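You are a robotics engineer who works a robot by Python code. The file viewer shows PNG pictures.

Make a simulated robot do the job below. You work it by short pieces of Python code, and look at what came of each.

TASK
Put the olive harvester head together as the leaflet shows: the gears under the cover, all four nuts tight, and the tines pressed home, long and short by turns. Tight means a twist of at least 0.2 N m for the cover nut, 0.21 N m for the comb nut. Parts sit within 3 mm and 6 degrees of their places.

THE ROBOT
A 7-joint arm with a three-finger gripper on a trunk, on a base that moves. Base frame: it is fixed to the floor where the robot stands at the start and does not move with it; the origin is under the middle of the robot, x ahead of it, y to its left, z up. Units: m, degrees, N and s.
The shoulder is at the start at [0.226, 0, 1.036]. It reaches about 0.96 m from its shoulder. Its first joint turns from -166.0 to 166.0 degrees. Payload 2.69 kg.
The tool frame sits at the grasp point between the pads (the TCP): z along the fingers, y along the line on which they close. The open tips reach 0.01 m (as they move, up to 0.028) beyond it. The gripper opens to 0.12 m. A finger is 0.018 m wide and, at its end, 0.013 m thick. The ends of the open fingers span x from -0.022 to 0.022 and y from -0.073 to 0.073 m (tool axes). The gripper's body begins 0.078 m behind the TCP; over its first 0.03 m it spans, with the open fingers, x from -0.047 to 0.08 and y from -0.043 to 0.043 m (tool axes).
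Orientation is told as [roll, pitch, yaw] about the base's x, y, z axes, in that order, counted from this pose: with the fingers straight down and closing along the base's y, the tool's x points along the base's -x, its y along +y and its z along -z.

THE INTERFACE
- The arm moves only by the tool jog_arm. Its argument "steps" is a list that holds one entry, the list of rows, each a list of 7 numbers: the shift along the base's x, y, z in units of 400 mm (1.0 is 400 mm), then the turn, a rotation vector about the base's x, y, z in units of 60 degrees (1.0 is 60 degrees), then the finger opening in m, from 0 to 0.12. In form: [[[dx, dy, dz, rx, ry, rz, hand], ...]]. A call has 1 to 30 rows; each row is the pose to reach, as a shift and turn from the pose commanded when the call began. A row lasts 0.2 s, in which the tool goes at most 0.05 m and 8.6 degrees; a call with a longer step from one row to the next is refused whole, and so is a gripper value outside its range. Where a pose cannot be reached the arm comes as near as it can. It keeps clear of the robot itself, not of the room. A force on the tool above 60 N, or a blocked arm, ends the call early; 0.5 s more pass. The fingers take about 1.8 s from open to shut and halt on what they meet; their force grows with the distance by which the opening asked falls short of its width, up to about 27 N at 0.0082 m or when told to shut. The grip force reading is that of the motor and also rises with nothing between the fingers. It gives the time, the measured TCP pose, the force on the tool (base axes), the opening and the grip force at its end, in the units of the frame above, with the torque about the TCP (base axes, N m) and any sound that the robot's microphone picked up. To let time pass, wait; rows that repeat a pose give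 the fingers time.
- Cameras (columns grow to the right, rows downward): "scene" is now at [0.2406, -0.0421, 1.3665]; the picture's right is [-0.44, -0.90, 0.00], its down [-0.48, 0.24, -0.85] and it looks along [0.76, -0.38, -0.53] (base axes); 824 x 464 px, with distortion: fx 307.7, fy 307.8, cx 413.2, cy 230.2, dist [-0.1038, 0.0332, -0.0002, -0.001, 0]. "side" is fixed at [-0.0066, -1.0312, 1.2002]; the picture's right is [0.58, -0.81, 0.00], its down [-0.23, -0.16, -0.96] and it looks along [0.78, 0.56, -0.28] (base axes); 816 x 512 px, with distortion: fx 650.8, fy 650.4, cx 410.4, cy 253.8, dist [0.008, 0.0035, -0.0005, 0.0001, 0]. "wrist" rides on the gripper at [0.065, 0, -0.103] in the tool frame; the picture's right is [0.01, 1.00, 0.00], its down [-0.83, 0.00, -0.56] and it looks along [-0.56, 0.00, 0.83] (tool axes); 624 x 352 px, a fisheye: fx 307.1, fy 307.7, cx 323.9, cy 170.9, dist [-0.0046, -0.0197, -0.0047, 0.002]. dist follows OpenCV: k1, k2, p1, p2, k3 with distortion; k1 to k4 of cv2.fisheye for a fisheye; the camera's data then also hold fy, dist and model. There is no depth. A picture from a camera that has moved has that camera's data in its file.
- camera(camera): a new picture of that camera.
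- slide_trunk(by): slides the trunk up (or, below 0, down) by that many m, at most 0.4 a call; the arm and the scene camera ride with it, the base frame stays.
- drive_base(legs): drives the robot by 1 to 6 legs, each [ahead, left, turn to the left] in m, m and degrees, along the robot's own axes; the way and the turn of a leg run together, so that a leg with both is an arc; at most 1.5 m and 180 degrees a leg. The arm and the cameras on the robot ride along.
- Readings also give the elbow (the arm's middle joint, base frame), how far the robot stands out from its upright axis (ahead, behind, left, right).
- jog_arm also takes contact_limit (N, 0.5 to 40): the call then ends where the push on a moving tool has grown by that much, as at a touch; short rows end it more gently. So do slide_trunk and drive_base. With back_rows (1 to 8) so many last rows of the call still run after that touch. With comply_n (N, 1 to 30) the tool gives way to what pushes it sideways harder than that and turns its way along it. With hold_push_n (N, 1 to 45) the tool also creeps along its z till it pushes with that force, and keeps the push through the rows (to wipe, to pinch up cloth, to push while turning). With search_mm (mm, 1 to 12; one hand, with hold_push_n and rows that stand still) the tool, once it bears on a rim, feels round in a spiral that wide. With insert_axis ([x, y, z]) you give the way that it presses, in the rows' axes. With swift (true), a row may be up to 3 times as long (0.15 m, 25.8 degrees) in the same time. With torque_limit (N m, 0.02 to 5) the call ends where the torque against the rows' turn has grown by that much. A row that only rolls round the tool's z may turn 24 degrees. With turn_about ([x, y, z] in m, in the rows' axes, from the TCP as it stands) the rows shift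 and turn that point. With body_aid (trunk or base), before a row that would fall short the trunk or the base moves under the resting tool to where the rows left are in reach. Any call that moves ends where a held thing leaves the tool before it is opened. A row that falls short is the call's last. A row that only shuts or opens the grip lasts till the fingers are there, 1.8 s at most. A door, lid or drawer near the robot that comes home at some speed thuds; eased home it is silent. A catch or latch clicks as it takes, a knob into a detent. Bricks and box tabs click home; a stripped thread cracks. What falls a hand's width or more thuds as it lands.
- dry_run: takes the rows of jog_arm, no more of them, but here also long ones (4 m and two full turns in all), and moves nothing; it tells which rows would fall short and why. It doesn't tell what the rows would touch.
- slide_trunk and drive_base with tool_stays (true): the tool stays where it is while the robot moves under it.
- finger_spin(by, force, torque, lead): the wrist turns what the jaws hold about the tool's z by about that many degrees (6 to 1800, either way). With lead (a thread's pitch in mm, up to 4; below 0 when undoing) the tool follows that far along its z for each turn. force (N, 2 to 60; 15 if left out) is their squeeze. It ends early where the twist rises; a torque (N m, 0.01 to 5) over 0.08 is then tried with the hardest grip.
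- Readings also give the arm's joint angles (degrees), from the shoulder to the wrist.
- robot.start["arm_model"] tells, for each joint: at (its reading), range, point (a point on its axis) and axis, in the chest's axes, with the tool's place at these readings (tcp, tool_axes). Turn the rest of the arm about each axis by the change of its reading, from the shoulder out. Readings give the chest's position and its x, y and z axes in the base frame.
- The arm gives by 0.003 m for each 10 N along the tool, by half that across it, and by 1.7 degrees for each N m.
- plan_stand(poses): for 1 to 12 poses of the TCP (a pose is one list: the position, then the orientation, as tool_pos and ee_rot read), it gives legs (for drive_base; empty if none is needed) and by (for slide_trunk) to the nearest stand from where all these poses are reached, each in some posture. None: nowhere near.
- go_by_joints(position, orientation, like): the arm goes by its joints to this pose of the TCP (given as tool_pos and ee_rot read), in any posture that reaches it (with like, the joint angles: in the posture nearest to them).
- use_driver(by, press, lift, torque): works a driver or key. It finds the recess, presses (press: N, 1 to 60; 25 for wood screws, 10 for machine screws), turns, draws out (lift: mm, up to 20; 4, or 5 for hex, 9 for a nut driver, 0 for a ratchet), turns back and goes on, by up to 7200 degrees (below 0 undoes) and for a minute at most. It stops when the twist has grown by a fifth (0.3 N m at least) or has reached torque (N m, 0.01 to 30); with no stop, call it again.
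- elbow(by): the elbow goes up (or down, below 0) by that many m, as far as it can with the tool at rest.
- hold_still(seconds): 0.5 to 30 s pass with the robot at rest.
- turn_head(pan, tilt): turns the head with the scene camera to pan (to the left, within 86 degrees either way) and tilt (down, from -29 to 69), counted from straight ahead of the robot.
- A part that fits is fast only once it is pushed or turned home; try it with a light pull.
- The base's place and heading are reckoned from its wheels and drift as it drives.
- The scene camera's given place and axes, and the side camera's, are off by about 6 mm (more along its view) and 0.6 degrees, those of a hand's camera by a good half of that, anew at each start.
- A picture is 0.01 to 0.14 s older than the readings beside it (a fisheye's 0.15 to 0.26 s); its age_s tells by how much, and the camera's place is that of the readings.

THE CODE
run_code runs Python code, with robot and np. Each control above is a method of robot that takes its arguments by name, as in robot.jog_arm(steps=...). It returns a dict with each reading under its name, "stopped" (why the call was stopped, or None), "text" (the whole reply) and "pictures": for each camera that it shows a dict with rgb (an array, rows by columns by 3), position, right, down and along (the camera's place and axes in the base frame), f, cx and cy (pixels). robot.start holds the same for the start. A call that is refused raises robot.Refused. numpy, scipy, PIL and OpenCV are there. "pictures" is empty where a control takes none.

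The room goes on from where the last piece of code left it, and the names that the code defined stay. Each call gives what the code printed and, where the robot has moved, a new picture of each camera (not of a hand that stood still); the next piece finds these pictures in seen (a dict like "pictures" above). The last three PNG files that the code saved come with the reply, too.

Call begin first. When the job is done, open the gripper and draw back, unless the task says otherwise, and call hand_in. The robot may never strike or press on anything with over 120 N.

Request:
begin()

```text
The code runs in /workdir/runs/start0.
t: 0.0
tool_pos: [0.3528, -0.4106, 1.0946]
ee_rot: [0.1, -0.1, 0.0]
contact_force: [0.5, 0.7, -0.6]
moment: [0.01, 0.04, 0.0]
width: 0.1197
grasp_force: 0.0
joint angles: [18.9, 110.0, 61.4, 98.9, -116.3, -113.1, -128.4]
elbow: [0.5318, -0.1394, 1.1755]
trunk travel left (down, up): [-0.613, 0.0]
robot x, y, heading: [-0.0002, -0.0024, 0.2]
stands out: [0.601, 0.306, 0.306, 0.493]
chest position: [0.1259, 0.0001, 1.0361]
chest axes: [[1.0, 0.0, 0.0], [0.0, 1.0, 0.0], [0.0, 0.0, 1.0]]
head pan, tilt: [-26.4, 32.1]
at 0 s; pictures: scene, wrist, side
```

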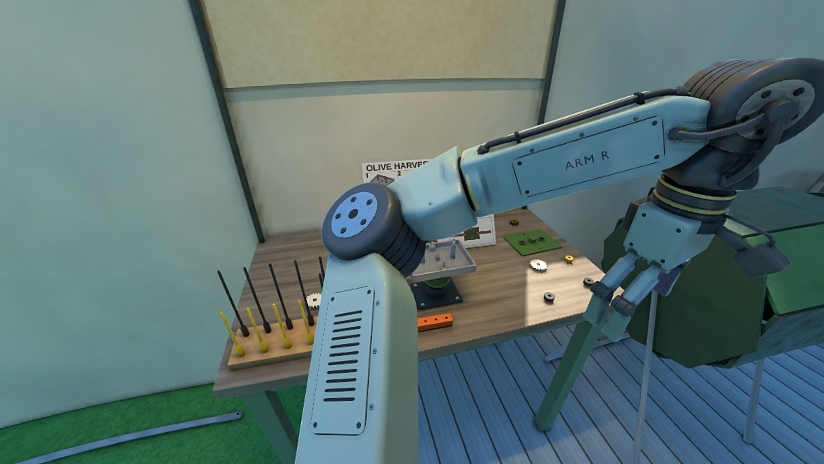

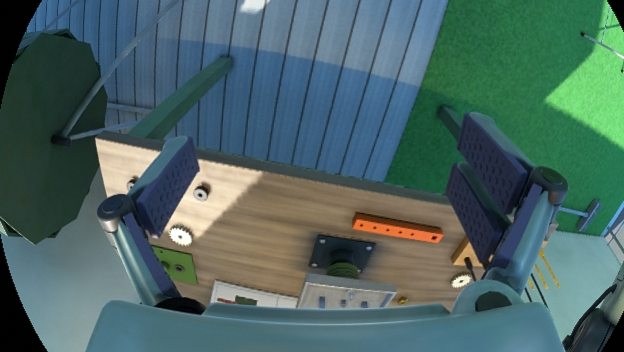

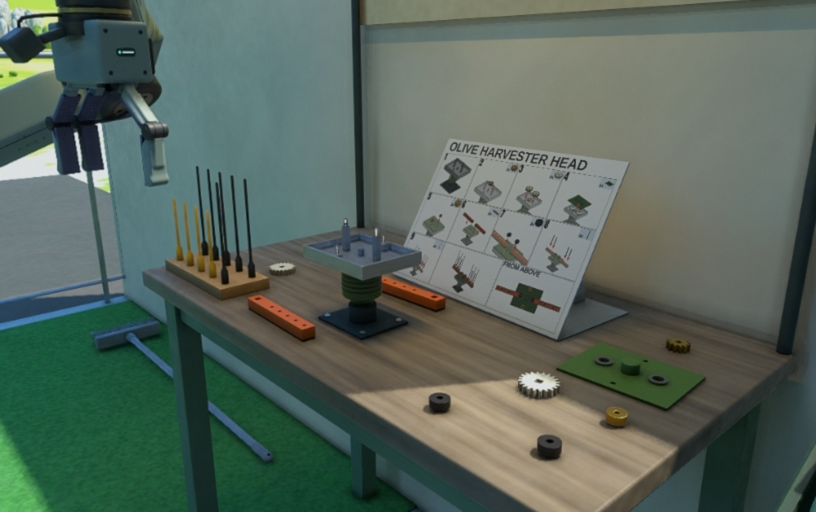

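```python
import cv2, json
from PIL import Image
print({k:(v if k!='pictures' else None) for k,v in robot.start.items()})
for k,p in robot.start['pictures'].items():
    print(k,{a:(b if a!='rgb' else b.shape) for a,b in p.items()})
im=robot.start['pictures']['side']['rgb']
Image.fromarray(im[120:350,380:650]).resize((1350,1150),Image.LANCZOS).save('a.png')
print([m for m in dir(robot) if not m.startswith('_')])
```

```text
{'stopped': None, 'text': 't: 0.0\ntool_pos: [0.3528, -0.4106, 1.0946]\nee_rot: [0.1, -0.1, 0.0]\ncontact_force: [0.5, 0.7, -0.6]\nmoment: [0.01, 0.04, 0.0]\nwidth: 0.1197\ngrasp_force: 0.0\njoint angles: [18.9, 110.0, 61.4, 98.9, -116.3, -113.1, -128.4]\nelbow: [0.5318, -0.1394, 1.1755]\ntrunk travel left (down, up): [-0.613, 0.0]\nrobot x, y, heading: [-0.0002, -0.0024, 0.2]\nstands out: [0.601, 0.306, 0.306, 0.493]\nchest position: [0.1259, 0.0001, 1.0361]\nchest axes: [[1.0, 0.0, 0.0], [0.0, 1.0, 0.0], [0.0, 0.0, 1.0]]\nhead pan, tilt: [-26.4, 32.1]', 't': 0.0, 'tool_pos': [0.3528, -0.4106, 1.0946], 'ee_rot': [0.1, -0.1, 0.0], 'contact_force': [0.5, 0.7, -0.6], 'moment': [0.01, 0.04, 0.0], 'width': 0.1197, 'grasp_force': 0.0, 'joint angles': [18.9, 110.0, 61.4, 98.9, -116.3, -113.1, -128.4], 'elbow': [0.5318, -0.1394, 1.1755], 'trunk travel left (down, up)': [-0.613, 0.0], 'robot x, y, heading': [-0.0002, -0.0024, 0.2], 'stands out': [0.601, 0.306, 0.306, 0.493], 'chest position': [0.1259, 0.0001, 1.0361], 'chest axes': [[1.0, 0.0, 0.0], [0.0, 1.0, 0.0], [0.0, 0.0, 1.0]], 'head pan, tilt': [-26.4, 32.1], 'pictures': None, 'arm_model': {'at': [18.91, 110.01, 61.35, 98.86, -116.3, -113.1, -128.43], 'range': [[-164.0, 164.0], [-66.0, 124.0], [-147.0, 147.0], [2.0, 147.0], [-164.0, 164.0], [-115.0, 115.0], [-172.0, 172.0]], 'point': [[0.1, 0.0, 0.1],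 [0.1, 0.0, 0.0], [0.196, -0.0329, 0.037], [0.4045, -0.137, 0.1391], [0.3673, -0.2349, 0.1987], [0.2275, -0.4114, 0.2947], [0.2275, -0.4114, 0.2247]], 'axis': [[0.0, 0.0, -1.0], [-0.3241, -0.946, 0.0], [0.8889, -0.3045, 0.3422], [0.1287, -0.5509, -0.8246], [-0.5712, -0.7209, 0.3924], [-0.7838, 0.621, 0.0], [-0.0001, -0.0001, -1.0]], 'slides': [False, False, False, False, False, False, False], 'tcp': [0.2274, -0.4114, 0.0593], 'tool_axes': [[-1.0, -0.0006, 0.0001], [-0.0006, 1.0, -0.0001], [-0.0001, -0.0001, -1.0]]}}
scene {'position': array([ 0.2406, -0.0421,  1.3665]), 'right': array([-0.4448, -0.8956,  0.    ]), 'down': array([-0.4753,  0.2361, -0.8476]), 'along': array([ 0.7591, -0.377 , -0.5307]), 'f': 307.7, 'cx': 413.2, 'cy': 230.2, 'fy': 307.8, 'dist': array([-0.1038,  0.0332, -0.0002, -0.001 ,  0.    ]), 'model': 'radial', 'age_s': 0.106, 'rgb': (464, 824, 3)}
wrist {'position': array([ 0.2882, -0.4118,  1.1985]), 'right': array([-0.007 ,  1.    , -0.0016]), 'down': array([0.8314, 0.0067, 0.5557]), 'along': array([ 0.5557,  0.0026, -0.8314]), 'f': 307.1, 'cx': 323.9, 'cy': 170.9, 'fy': 307.7, 'dist': array([-0.0046, -0.0197, -0.0047,  0.002 ]), 'model': 'fisheye', 'age_s': 0.23, 'rgb': (352, 624, 3)}
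side {'position': array([-0.0066, -1.0312,  1.2002]), 'right': array([ 0.581 , -0.8139,  0.    ]), 'down': array([-0.2292, -0.1636, -0.9595]), 'along': array([ 0.781 ,  0.5574, -0.2816]), 'f': 650.8, 'cx': 410.4, 'cy': 253.8, 'fy': 650.4, 'dist': array([ 0.008 ,  0.0035, -0.0005,  0.0001,  0.    ]), 'model': 'radial', 'age_s': 0.099, 'rgb': (512, 816, 3)}
['Refused', 'start']
at 0 s; pictures: a.png
```

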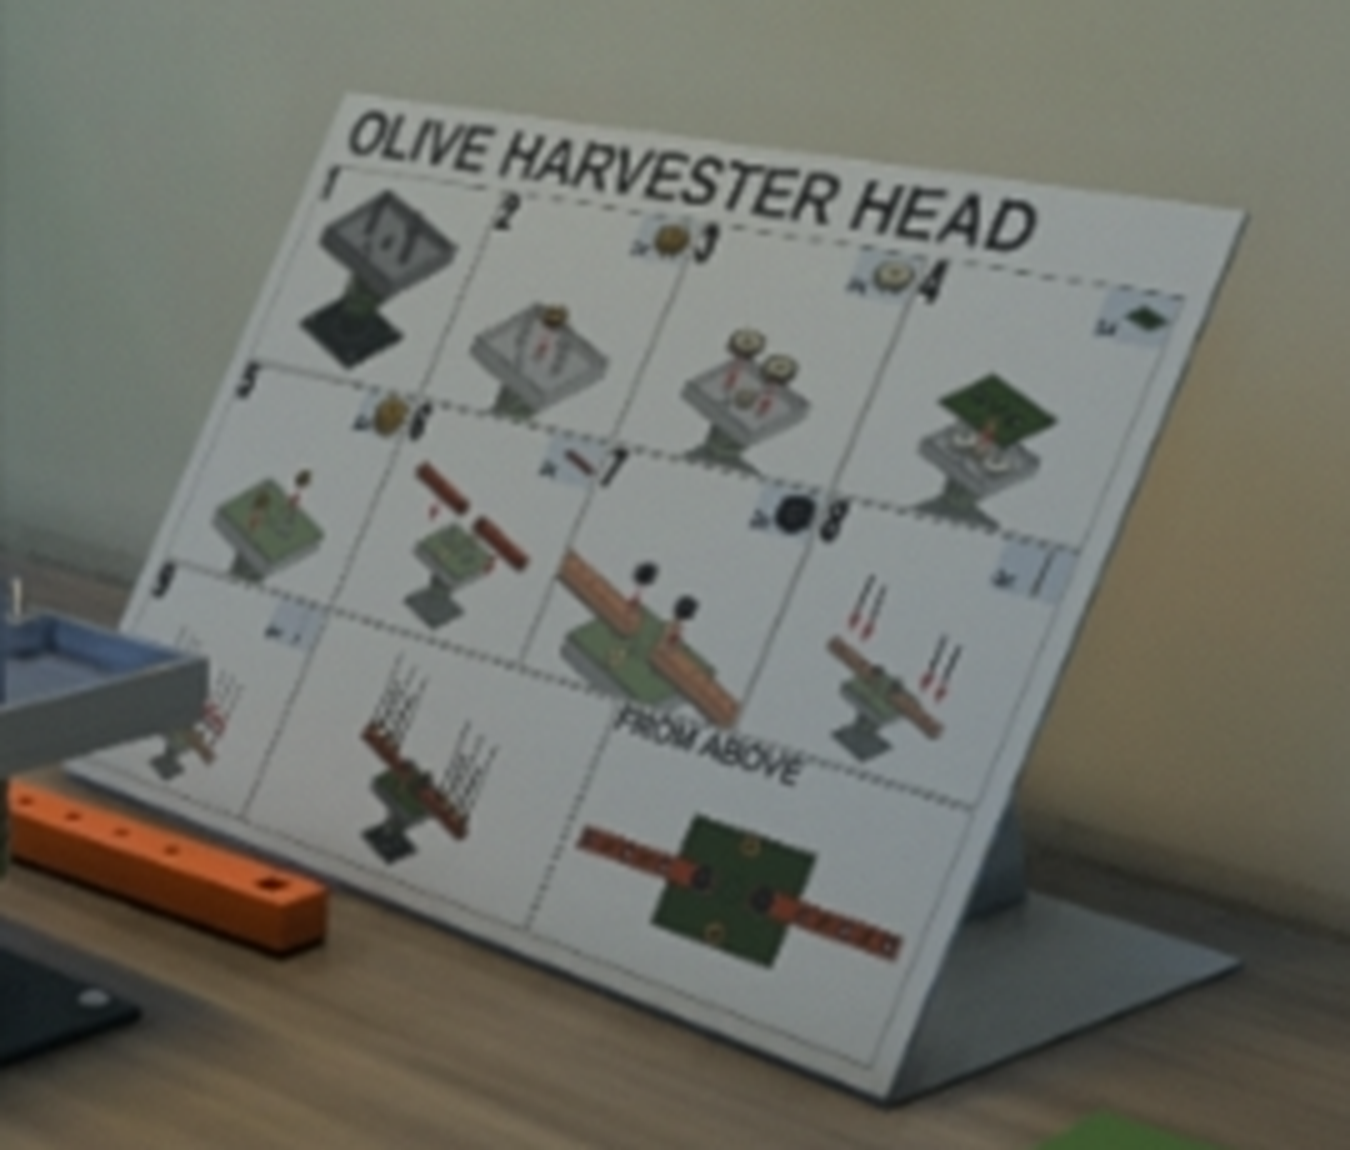

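```python
from scipy.spatial.transform import Rotation as Rot
def Kof(p): return np.array([[p['f'],0,p['cx']],[0,p['fy'],p['cy']],[0,0,1.]])
def Rc(p): return np.stack([p['right'],p['down'],p['along']],1)
def ray(p,uv):
    uv=np.array(uv,float).reshape(-1,1,2)
    if p['model']=='fisheye':
        n=cv2.fisheye.undistortPoints(uv,Kof(p),np.array(p['dist'],float)).reshape(-1,2)
    else:
        n=cv2.undistortPointsIter(uv,Kof(p),np.array(p['dist'],float),None,None,(3,100,1e-9)).reshape(-1,2)
    d=np.c_[n,np.ones(len(n))]@Rc(p).T
    d/=np.linalg.norm(d,axis=1,keepdims=True)
    return d[0] if len(d)==1 else d
def proj(p,X):
    X=np.array(X,float).reshape(-1,3)
    c=(X-p['position'])@Rc(p)
    if p['model']=='fisheye':
        r=np.hypot(c[:,0],c[:,1])+1e-12; th=np.arctan2(r,c[:,2]); k=p['dist']
        td=th*(1+k[0]*th**2+k[1]*th**4+k[2]*th**6+k[3]*th**8)
        uv=np.c_[p['f']*td*c[:,0]/r+p['cx'],p['fy']*td*c[:,1]/r+p['cy']]
    else:
        uv=cv2.projectPoints(c,np.zeros(3),np.zeros(3),Kof(p),np.array(p['dist'],float))[0].reshape(-1,2)
    return uv[0] if len(uv)==1 else uv
def onz(p,uv,z):
    d=ray(p,uv); 
    if d.ndim==1: return p['position']+d*(z-p['position'][2])/d[2]
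    return p['position']+d*((z-p['position'][2])/d[:,2])[:,None]
def tri(obs):
    A=np.zeros((3,3));b=np.zeros(3)
    for p,uv in obs:
        d=ray(p,uv);M=np.eye(3)-np.outer(d,d);A+=M;b+=M@p['position']
    X=np.linalg.solve(A,b)
    return X,[np.round(proj(p,X)-uv,1) for p,uv in obs]
np.set_printoptions(precision=4,suppress=True,linewidth=150)
P0=robot.start['pictures']
sc,wr,sd=P0['scene'],P0['wrist'],P0['side']
print('whitegear R',tri([(sc,(538,265)),(wr,(180,235)),(sd,(538,382))]))
print('black nut1',tri([(sc,(549,296)),(wr,(201,191)),(sd,(439,398))]))
print('black nut2',tri([(sc,(589,281)),(sd,(549,442))]))
print('gold nut',tri([(sc,(569,258)),(sd,(616,413))]))
print('pinion',tri([(sc,(514,222)),(sd,(678,344))]))
print('whitegear L',tri([(sc,(315,299)),(wr,(462,281)),(sd,(282,267))]))
print('table corner',tri([(sc,(214,388)),(sd,(143,271))]))
for n,uv in dict(base=(363,320),leafL=(393,275),leafR=(557,338),cover=(630,375),tines=(216,282),comb1=(281,320),comb2=(414,297),c1=(796,356),c2=(365,228)).items(): print(n,onz(sd,uv,0.75))
```

```text
whitegear R (array([ 0.7272, -0.7121,  0.7872]), [array([-0.2, -1.8]), array([-0.3,  0.1]), array([-2.5,  3.7])])
black nut1 (array([ 0.6084, -0.6314,  0.7911]), [array([-0.4, -1.2]), array([-1.1,  1.4]), array([-3.2,  3.8])])
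black nut2 (array([ 0.5976, -0.7858,  0.7918]), [array([-0.2, -1.7]), array([-2.4,  3.6])])
gold nut (array([ 0.7032, -0.8253,  0.7909]), [array([-0. , -1.7]), array([-2.3,  3.8])])
pinion (array([ 0.9661, -0.8312,  0.7848]), [array([ 0.1, -1.8]), array([-2.2,  4. ])])
whitegear L (array([ 0.8791, -0.0699,  0.7932]), [array([-0.1, -2.1]), array([-0.2, -0.6]), array([-1.5,  1.4])])
table corner (array([0.7192, 0.1739, 0.7817]), [array([ 0.2, -1.7]), array([-1.2,  1. ])])
base [ 0.8425 -0.319   0.75  ]
leafL [ 1.0841 -0.2055  0.75  ]
leafR [ 0.9721 -0.6396  0.75  ]
cover [ 0.9071 -0.7841  0.75  ]
tines [0.8258 0.0737 0.75  ]
comb1 [ 0.7557 -0.1973  0.75  ]
comb2 [ 0.9959 -0.3246  0.75  ]
c1 [ 1.1273 -0.9779  0.75  ]
c2 [1.379  0.1161 0.75  ]
at 0 s; pictures: none, as the robot has not moved
```

```python
for uv in [(214,388),(300,372),(430,349),(580,316)]: print('sc',onz(sc,uv,0.78))
for uv in [(96,138),(200,160),(300,180),(440,203)]: print('wr',onz(wr,uv,0.78))
for uv in [(143,271),(440,497),(603,511),(796,356),(365,228)]: print('sd',onz(sd,uv,0.78))
for n,uv in dict(base=(363,320),leafL=(393,275),leafR=(557,338),cover=(630,375),tines=(216,282),comb1=(281,320),comb2=(414,297)).items(): print(n,onz(sd,uv,0.785))
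poses=[[0.6,-0.79,0.79,0,0,-12],[0.97,-0.83,0.79,0,0,-12],[0.88,-0.07,0.79,0,0,-12],[0.78,0.05,0.85,0,0,-12],[0.78,-0.37,1.1,0,0,-12],[0.61,-0.63,0.79,0,0,-12],[0.97,-0.83,0.9,0,0,-12]]
r=robot.plan_stand(poses=poses);print(r['text'])
Image.fromarray(sc['rgb'][200:400,200:620]).resize((1680,800),Image.LANCZOS).save('a.png')
Image.fromarray(sd['rgb'][150:360,140:460]).resize((1600,1050),Image.LANCZOS).save('b.png')
```

```text
sc [0.7167 0.1748 0.78  ]
sc [0.6808 0.0056 0.78  ]
sc [ 0.613  -0.2692  0.78  ]
sc [ 0.5207 -0.6567  0.78  ]
wr [ 0.4964 -0.8437  0.78  ]
wr [ 0.5474 -0.6208  0.78  ]
wr [ 0.5866 -0.4504  0.78  ]
wr [ 0.6381 -0.1932  0.78  ]
sd [0.7277 0.1828 0.78  ]
sd [ 0.4672 -0.7297  0.78  ]
sd [ 0.5419 -0.8706  0.78  ]
sd [ 1.0517 -0.9814  0.78  ]
sd [1.2867 0.0397 0.78  ]
base [ 0.7765 -0.3743  0.785 ]
leafL [ 0.9993 -0.2697  0.785 ]
leafR [ 0.896 -0.67   0.785]
cover [ 0.8361 -0.8033  0.785 ]
tines [ 0.7611 -0.0122  0.785 ]
comb1 [ 0.6964 -0.2621  0.785 ]
comb2 [ 0.918  -0.3795  0.785 ]
legs: [[0.45, -0.3, 0.0], [0.0, 0.0, -15.0]]
by: 0.0
at 0 s; pictures: scene, wrist, side, a.png, b.png
```

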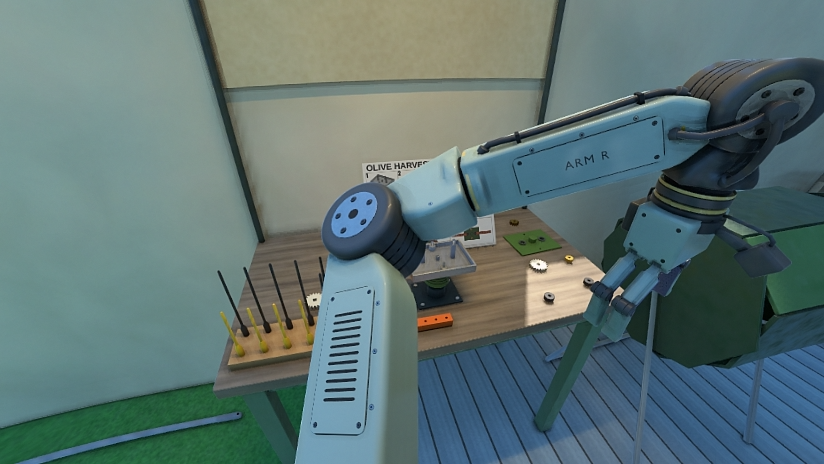

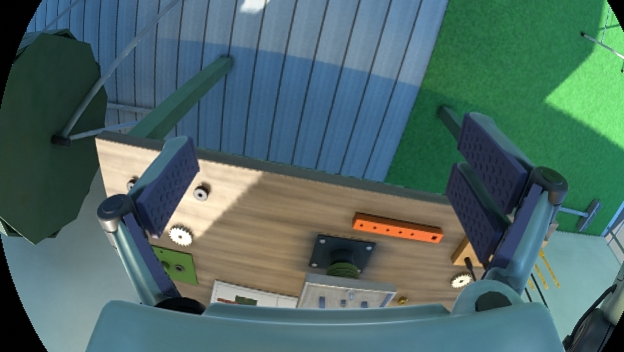

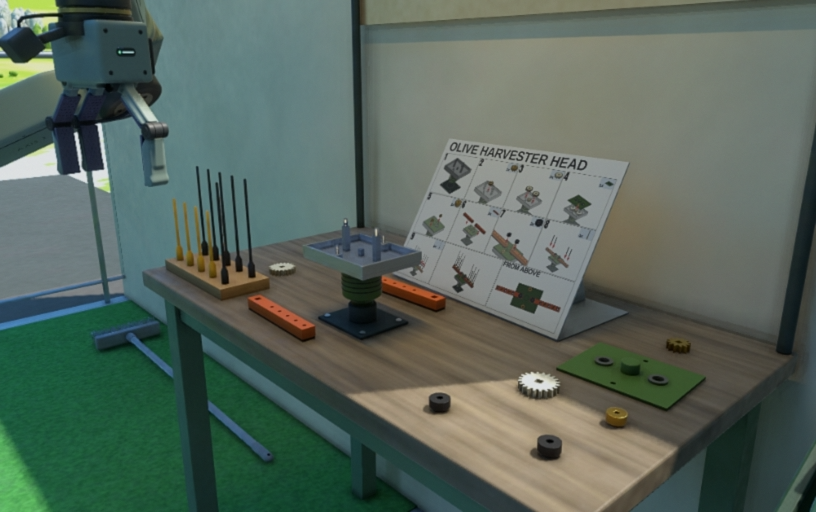

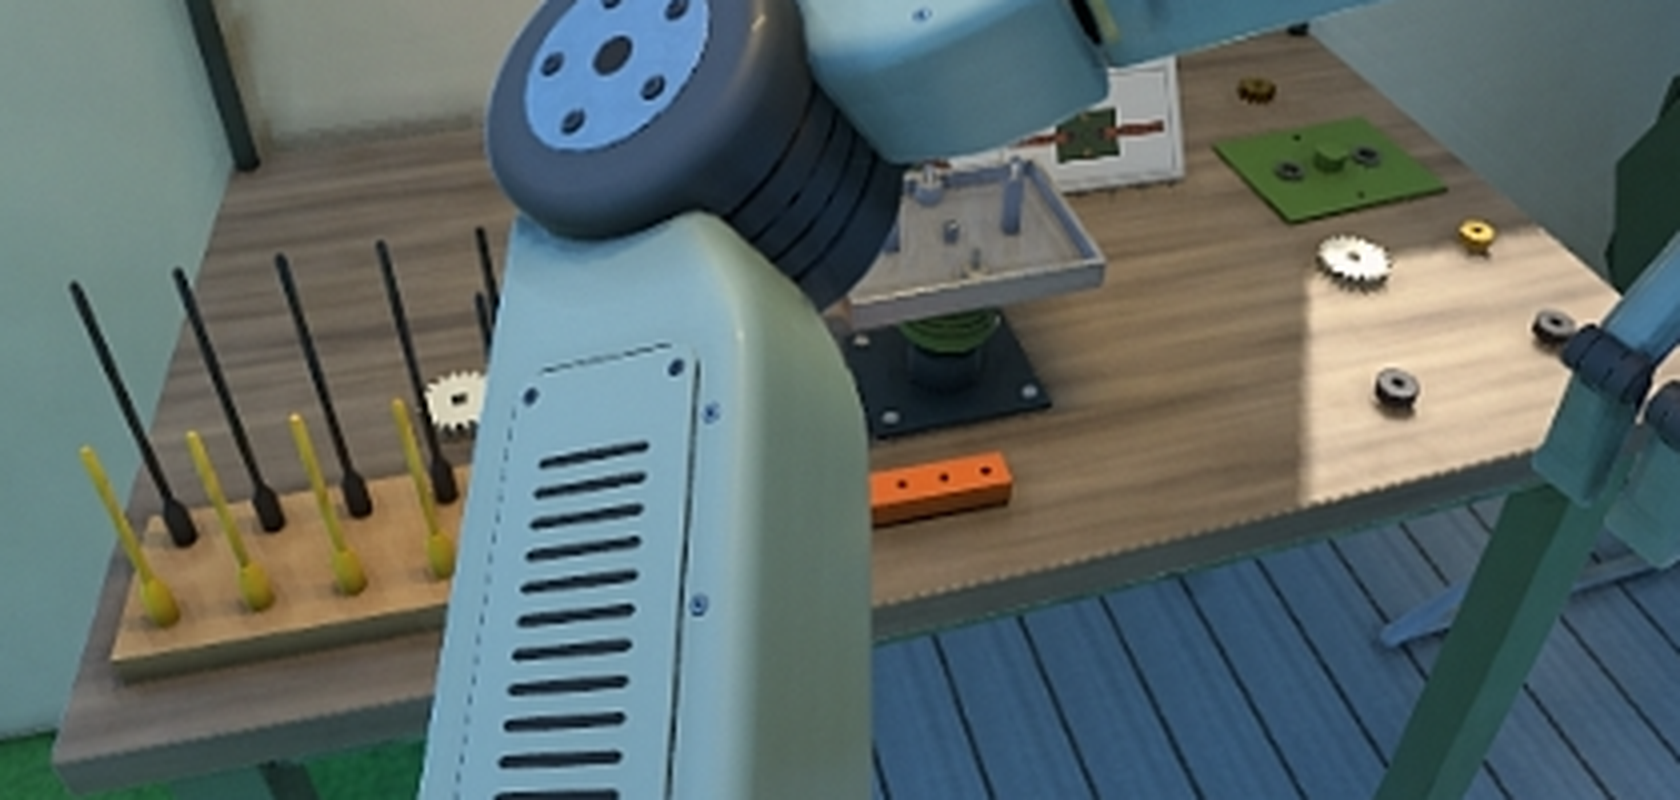

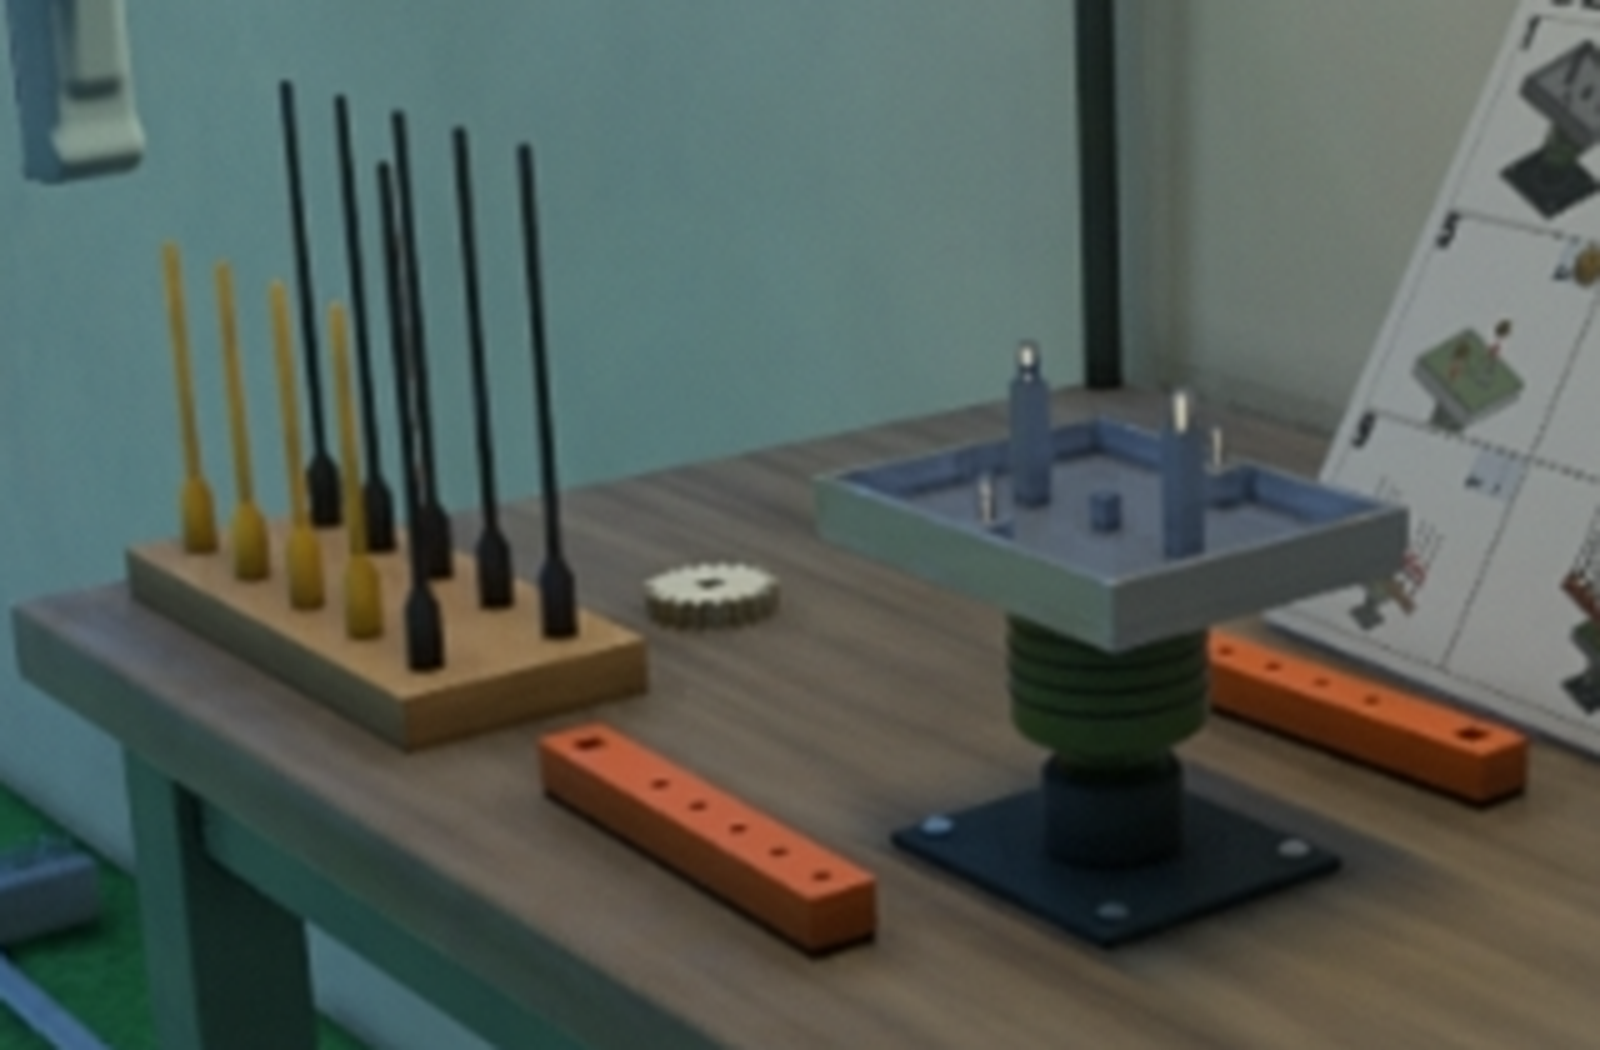

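```python
R0=np.diag([-1.,1,-1])
def Rof(e): return Rot.from_euler('xyz',e,degrees=True).as_matrix()@R0
def eof(R): return Rot.from_matrix(R@R0.T).as_euler('xyz',degrees=True)
S=dict(r=robot.start,w=0.12)
def upd(r):
    if 'tool_pos' in r: S['r']=r
    return r
def pos(): return np.array(S['r']['tool_pos'])
def rot(): return Rof(S['r']['ee_rot'])
def show(r=None,full=False):
    r=r or S['r']
    if full: print(r['text']); return
    print('t',r.get('t'),'pos',r.get('tool_pos'),'rot',r.get('ee_rot'),'F',r.get('contact_force'),'M',r.get('moment'),'w',r.get('width'),'g',r.get('grasp_force'),'stop',r.get('stopped'),'q',r.get('joint angles'))
    known={'t','tool_pos','ee_rot','contact_force','moment','width','grasp_force','joint angles','elbow','trunk travel left (down, up)','robot x, y, heading','stands out','chest position','chest axes','head pan, tilt'}
    for l in r['text'].split('\n'):
        if l.split(':')[0] not in known and l.strip(): print('   >',l)
def mkrows(dp,rv,w,step=0.04,astep=7,nmin=1):
    dp=np.array(dp,float);rv=np.array(rv,float)
    n=int(max(nmin,np.ceil(np.linalg.norm(dp)/step),np.ceil(np.linalg.norm(rv)/astep)))
    return [list(dp*(i+1)/n/0.4)+list(rv*(i+1)/n/60)+[w] for i in range(n)]
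def rel(dp=(0,0,0),rv=(0,0,0),w=None,step=0.04,astep=7,hold=0,nmin=1,**kw):
    if w is None: w=S['w']
    S['w']=w
    rows=mkrows(dp,rv,w,step,astep,nmin)
    if len(rows)+hold>30:
        k=int(np.ceil(len(rows)/(30-hold-1)))
        for i in range(k):
            r=rel(np.array(dp)/k,np.array(rv)/k,w,step,astep,hold if i==k-1 else 0,**kw)
            if r['stopped']: break
        return r
    rows+= [rows[-1]]*hold
    return upd(robot.jog_arm(steps=[[[float(x) for x in row] for row in rows]],**kw))
def goto(p,e=None,w=None,**kw):
    rv=np.zeros(3) if e is None else Rot.from_matrix(Rof(e)@rot().T).as_rotvec(degrees=True)
    return rel(np.array(p)-pos(),rv,w,**kw)
def dry(p,e):
    rv=Rot.from_matrix(Rof(e)@rot().T).as_rotvec(degrees=True)
    rows=mkrows(np.array(p)-pos(),rv,S['w'],0.05,10)
    print(robot.dry_run(steps=[[[float(x) for x in row] for row in rows]])['text'])
def cam(n='wrist'):
    return robot.camera(camera=n)['pictures'][n]
def zoom(p,box=None,s=3,name='a.png',marks=None,flip=False,gain=1):
    im=p['rgb']
    if box is None: box=(0,0,im.shape[1],im.shape[0])
    x0,y0,x1,y1=[int(v) for v in box]
    x0=max(x0,0);y0=max(y0,0);x1=min(x1,im.shape[1]);y1=min(y1,im.shape[0])
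    c=cv2.resize(np.ascontiguousarray(im[y0:y1,x0:x1]),None,fx=s,fy=s,interpolation=cv2.INTER_CUBIC)
    if gain!=1: c=(255*(c/255.)**(1/gain)).astype(np.uint8)
    if marks is not None:
        for u,v in np.array(marks).reshape(-1,2):
            cv2.circle(c,(int(round((u-x0+.5)*s-.5)),int(round((v-y0+.5)*s-.5))),2,(255,0,0),-1)
    if flip: c=c[::-1,::-1]
    Image.fromarray(c).save(name); return c
dry([0.62,-0.25,1.11],[0,0,0])
show(goto([0.62,-0.25,1.11],[0,0,0]))
r=upd(robot.drive_base(legs=[[0.0,-0.36,0],[0,0,-13.3]]));show(r,True)
```

```text
every row is in reach
t 2.2 pos [0.6212, -0.2524, 1.1134] rot [0.1, 0.0, 0.0] F [0.4, -1.4, 0.7] M [-0.01, -0.03, -0.01] w 0.1197 g 0.1 stop None q [-17.1, 112.9, 64.6, 88.8, -114.7, -113.8, -82.3]
   > joints allow a turn about the tool's z of: [250.0, -90.0]
t: 6.5
tool_pos: [0.553, -0.7493, 1.1148]
ee_rot: [0.2, 0.0, -12.8]
contact_force: [0.3, 0.2, 0.5]
moment: [-0.02, 0.02, 0.01]
width: 0.1197
grasp_force: 0.0
joint angles: [-17.0, 112.9, 64.6, 88.9, -114.6, -113.8, -82.4]
elbow: [0.5492, -0.4256, 1.188]
trunk travel left (down, up): [-0.613, 0.0]
robot x, y, heading: [0.0054, -0.3667, -13.2]
stands out: [0.669, 0.306, 0.306, 0.333]
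chest position: [0.1245, -0.3936, 1.0363]
chest axes: [[0.9749, -0.2227, 0.0], [0.2227, 0.9749, -0.0002], [0.0001, 0.0002, 1.0]]
head pan, tilt: [-26.4, 32.1]
at 7 s; pictures: scene, wrist, side
```

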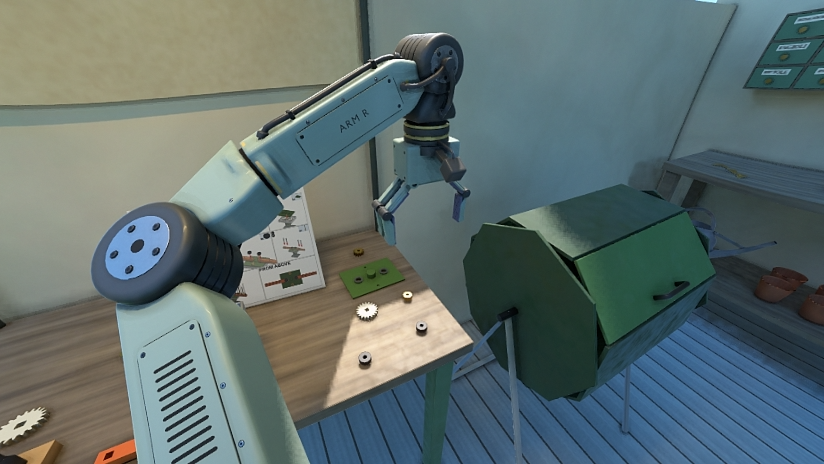

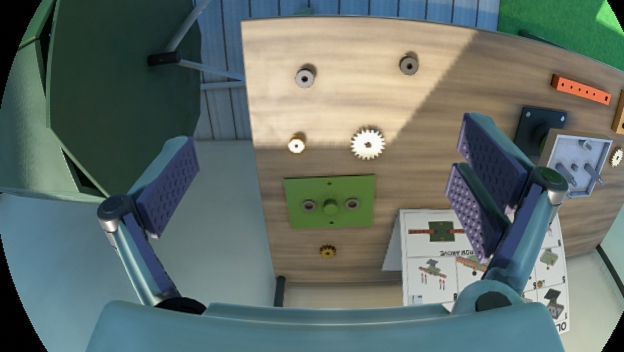

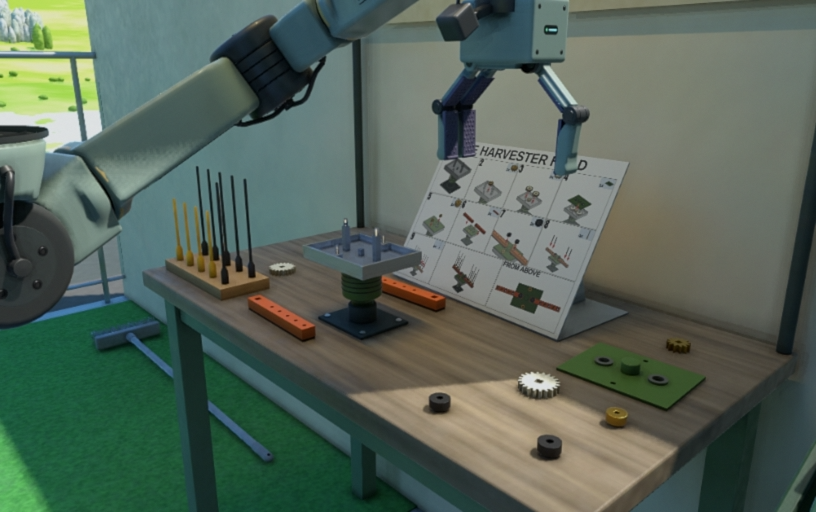

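```python
r=upd(robot.drive_base(legs=[[0.19,0.05,0]]));show(r,True)
r=upd(robot.turn_head(pan=10,tilt=45));show(r)
```

```text
t: 8.4
tool_pos: [0.7522, -0.7463, 1.113]
ee_rot: [0.0, 0.0, -13.1]
contact_force: [0.2, 0.3, -0.4]
moment: [-0.02, 0.03, 0.01]
width: 0.1197
grasp_force: 0.1
joint angles: [-17.1, 112.9, 64.6, 88.9, -114.6, -113.8, -82.4]
elbow: [0.7509, -0.4223, 1.1892]
trunk travel left (down, up): [-0.613, 0.0]
robot x, y, heading: [0.2046, -0.3601, -13.0]
stands out: [0.669, 0.306, 0.306, 0.333]
chest position: [0.3265, -0.3893, 1.0357]
chest axes: [[0.9739, -0.2272, -0.0005], [0.2272, 0.9739, 0.0], [0.0004, -0.0001, 1.0]]
head pan, tilt: [-26.4, 32.1]
t 9.9 pos [0.7524, -0.7463, 1.1134] rot [0.0, 0.0, -13.1] F [-0.8, -0.2, 0.0] M [0.01, -0.02, 0.0] w 0.1197 g 0.1 stop None q [-17.1, 112.9, 64.6, 88.9, -114.6, -113.8, -82.4]
at 10 s; pictures: scene, wrist, side
```

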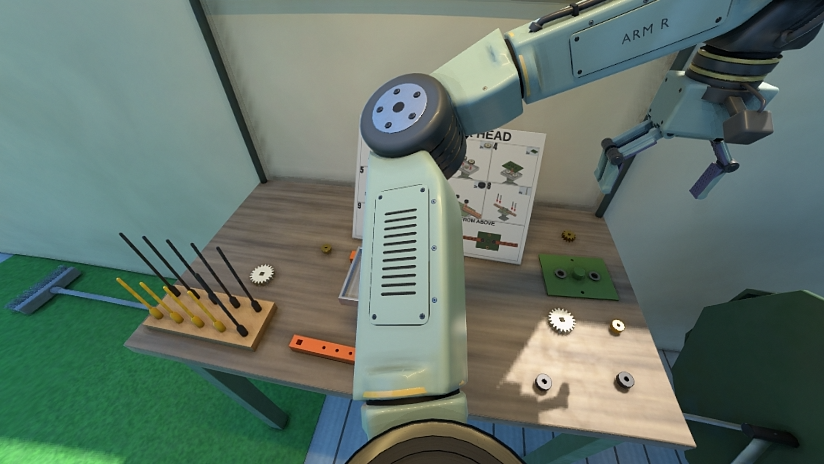

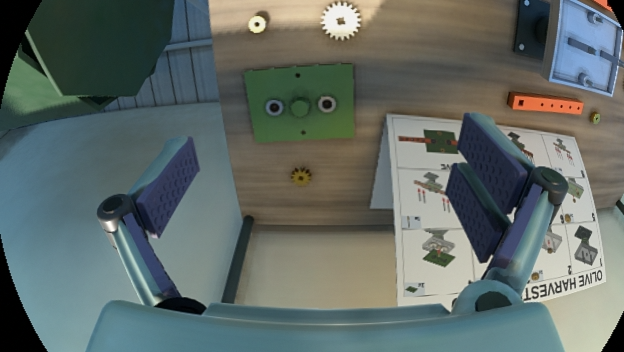

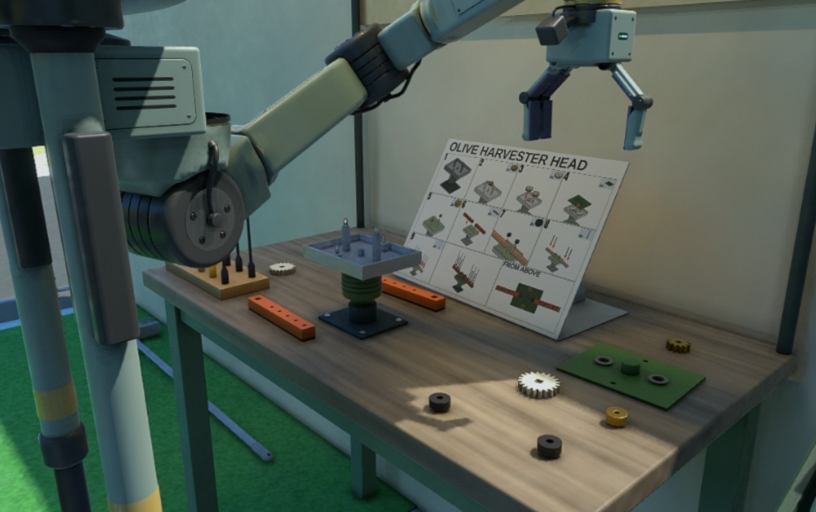

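```python
sc,wr,sd=seen['scene'],seen['wrist'],seen['side']
print('TR',tri([(sc,(547,133)),(sd,(629,162))]))
print('BR',tri([(sc,(521,264)),(sd,(557,338)),(wr,(386,114))]))
print('TL',tri([(wr,(606,280)),(sd,(449,139))]))
print('pinion',tri([(sc,(568,235)),(sd,(678,344)),(wr,(301,177))]))
print('gear',tri([(sc,(561,320)),(sd,(538,382)),(wr,(341,20))]))
print('nutL',tri([(sc,(326,248)),(wr,(595,117))]))
TH=np.radians(-13.2); NV=np.array([np.cos(TH),np.sin(TH),0]); TV=np.array([-np.sin(TH),np.cos(TH),0])
dry([0.80,-0.47,1.05],[0,-15,-13])
```

```text
TR (array([ 1.0192, -0.7169,  1.0483]), [array([ 0.8, -1.4]), array([-1.1,  1.8])])
BR (array([ 0.8807, -0.6784,  0.7902]), [array([-0. , -2.5]), array([1.4, 1.5]), array([ 1. , -3.5])])
TL (array([ 1.144 , -0.3119,  1.0459]), [array([2. , 0.3]), array([1.7, 1.7])])
pinion (array([ 0.9661, -0.8341,  0.79  ]), [array([ 0.5, -1.9]), array([0.2, 1.3]), array([ 0.7, -2. ])])
gear (array([ 0.7296, -0.7172,  0.7909]), [array([-0.6, -2.4]), array([2. , 1.6]), array([ 0.9, -3.6])])
nutL (array([ 0.9627, -0.2102,  0.7799]), [array([-0.4, -1.5]), array([-0.8, -1.6])])
every row is in reach
at 10 s; pictures: scene, wrist, side
```

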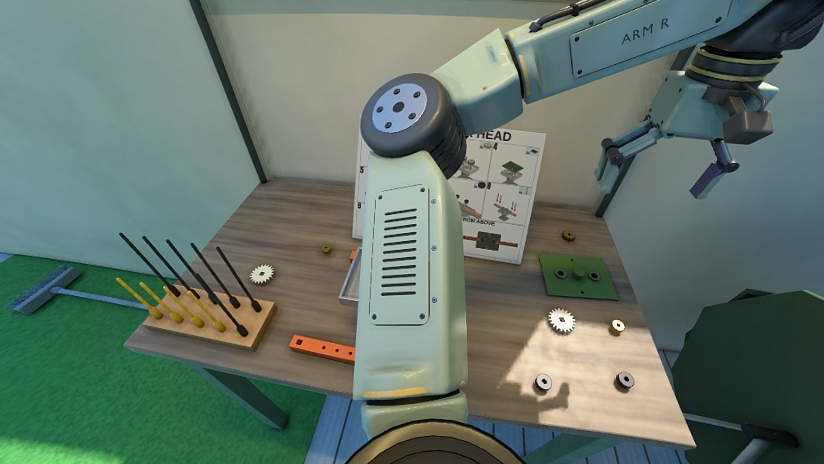

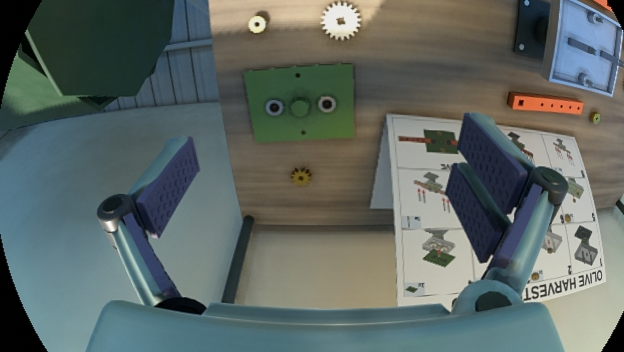

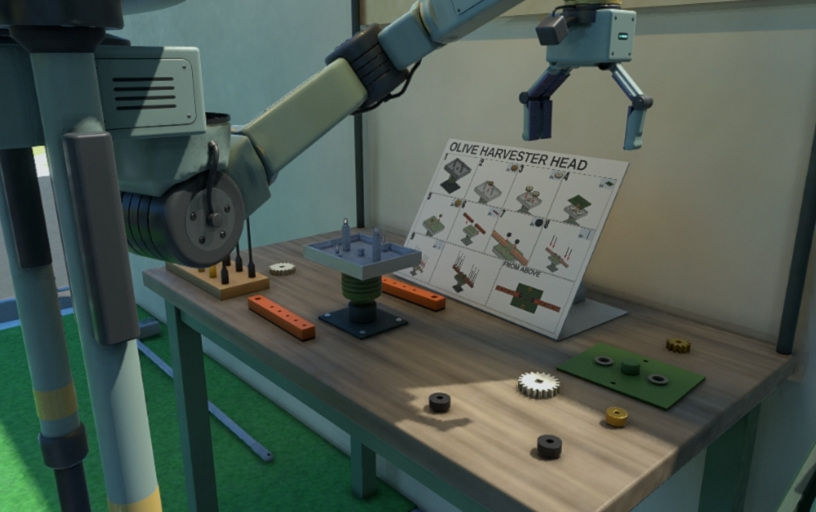

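```python
p=seen['wrist']
CAMT=rot().T@(p['position']-pos()); CAMR=rot().T@Rc(p); print(CAMT,CAMR)
BR=np.array([0.881,-0.678,0.785]);TR=np.array([1.019,-0.717,1.048]);TL=np.array([1.144,-0.312,1.046])
def leaf(a,b): return BR+(1-a)*(TL-TR)+b*(TR-BR)   # a: 0 left..1 right ; b: 0 bottom..1 top
def lookpose(X,d,e):
    R=Rof(e); return X-d*(R@CAMR[:,2])-R@CAMT
def rect(p,a0=0,a1=1,b0=0,b1=1,ppm=3000):
    W=int((a1-a0)*0.424*ppm);H=int((b1-b0)*0.3*ppm)
    A,B=np.meshgrid(np.linspace(a0,a1,W),np.linspace(b1,b0,H))
    X=BR+(1-A.reshape(-1,1))*(TL-TR)+B.reshape(-1,1)*(TR-BR)
    uv=proj(p,X).reshape(H,W,2).astype(np.float32)
    return cv2.remap(p['rgb'],uv[...,0],uv[...,1],cv2.INTER_CUBIC)
e=[0,-15,-17]
T=lookpose(leaf(0.75,0.45),0.24,e);print(T)
show(goto([T[0]-0.03,T[1],1.1],e))
show(goto(T,e))
p=cam(); Image.fromarray(rect(p,0.3,1.05,-0.05,1)).save('a.png')
```

```text
[ 0.0646 -0.0011 -0.1027] [[ 0.0046 -0.8318 -0.5551]
 [ 1.      0.0037  0.0026]
 [-0.0001 -0.555   0.8319]]
[ 0.8871 -0.5672  0.9788]
t 11.5 pos [0.8564, -0.5652, 1.0976] rot [0.0, -15.1, -17.0] F [0.7, -0.2, 0.1] M [0.02, -0.02, -0.01] w 0.1197 g 0.1 stop None q [-50.5, 108.8, 58.6, 105.6, -105.0, -105.2, -57.9]
   > joints allow a turn about the tool's z of: [230.0, -120.0]
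t 12.6 pos [0.8871, -0.5697, 0.9793] rot [0.0, -15.0, -17.0] F [0.3, -0.2, 0.0] M [-0.03, 0.0, -0.01] w 0.1197 g 0.1 stop None q [-51.2, 100.0, 70.3, 111.9, -93.9, -96.4, -58.4]
   > joints allow a turn about the tool's z of: [230.0, -120.0]
at 13 s; pictures: scene, wrist, side, a.png
```

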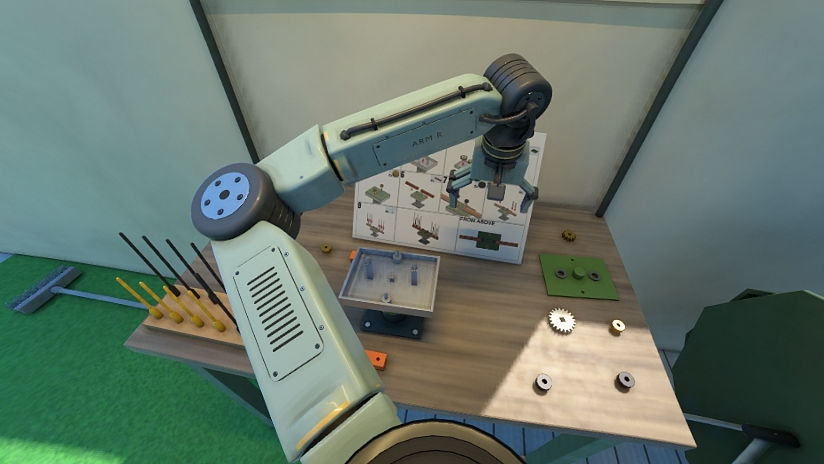

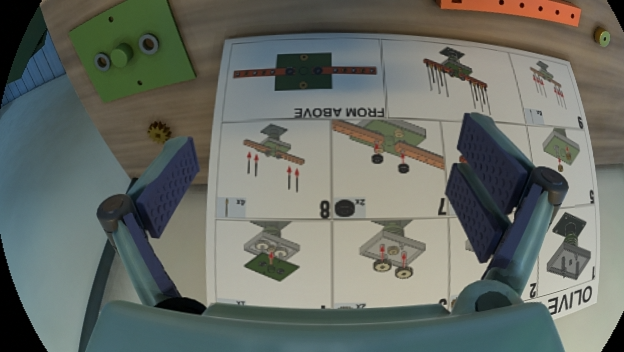

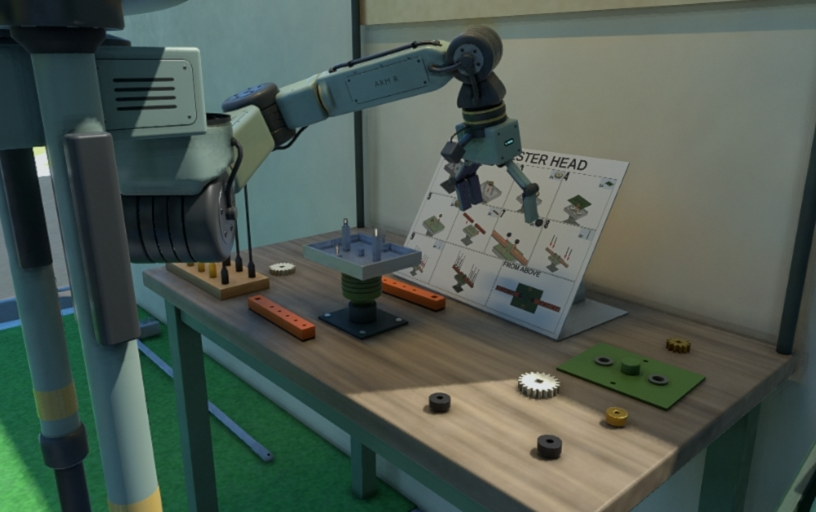

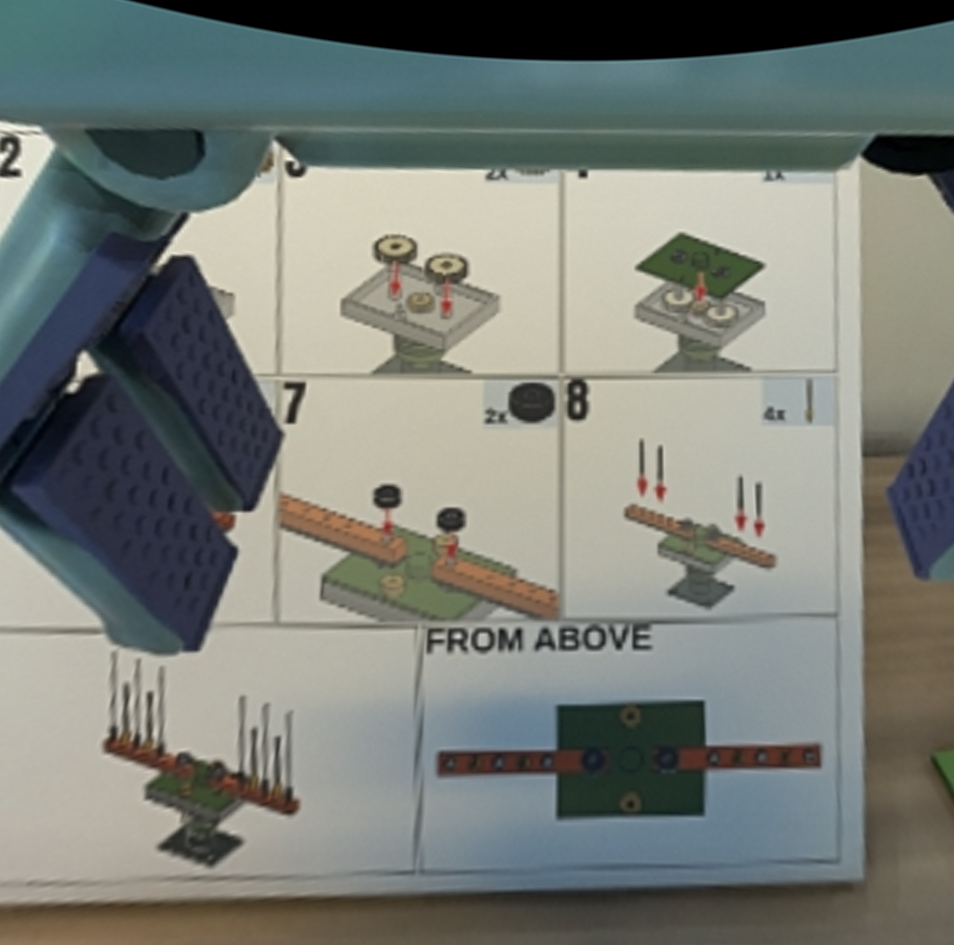

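```python
T=lookpose(leaf(0.72,0.72),0.21,e);print(T)
show(goto(T,e))
p1=cam(); Image.fromarray(rect(p1,0.45,1.02,0.3,1,4000)).save('a.png')
T=lookpose(leaf(0.27,0.68),0.21,e);print(T)
show(goto(T,e))
p2=cam(); Image.fromarray(rect(p2,-0.02,0.55,0.25,1,4000)).save('b.png')
T=lookpose(leaf(0.3,0.42),0.22,e);print(T)
show(goto(T,e))
p3=cam(); Image.fromarray(rect(p3,-0.02,0.65,0.0,0.7,4000)).save('c.png')
```

```text
[ 0.9497 -0.5721  1.0299]
t 13.7 pos [0.9501, -0.5715, 1.03] rot [0.0, -14.8, -17.1] F [0.2, -0.5, 0.1] M [-0.01, 0.02, 0.0] w 0.1197 g 0.1 stop None q [-45.9, 103.8, 69.3, 95.5, -95.0, -98.9, -48.2]
   > joints allow a turn about the tool's z of: [220.0, -130.0]
[ 1.0005 -0.3882  1.0185]
t 15.2 pos [1.0028, -0.3868, 1.021] rot [0.0, -15.0, -16.9] F [-0.5, -0.9, 0.1] M [0.03, 0.01, 0.01] w 0.1197 g 0.2 stop None q [-62.2, 98.8, 67.1, 89.1, -92.4, -99.2, -24.8]
   > joints allow a turn about the tool's z of: [190.0, -150.0]
[ 0.9536 -0.3881  0.9568]
t 16.3 pos [0.9516, -0.3901, 0.9539] rot [0.1, -15.1, -16.9] F [-0.2, -0.8, -0.2] M [-0.02, 0.01, -0.01] w 0.1197 g 0.1 stop None q [-69.4, 92.7, 70.0, 105.2, -89.8, -95.8, -31.9]
   > joints allow a turn about the tool's z of: [200.0, -140.0]
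at 16 s; pictures: scene, wrist, side, a.png, b.png, c.png
```

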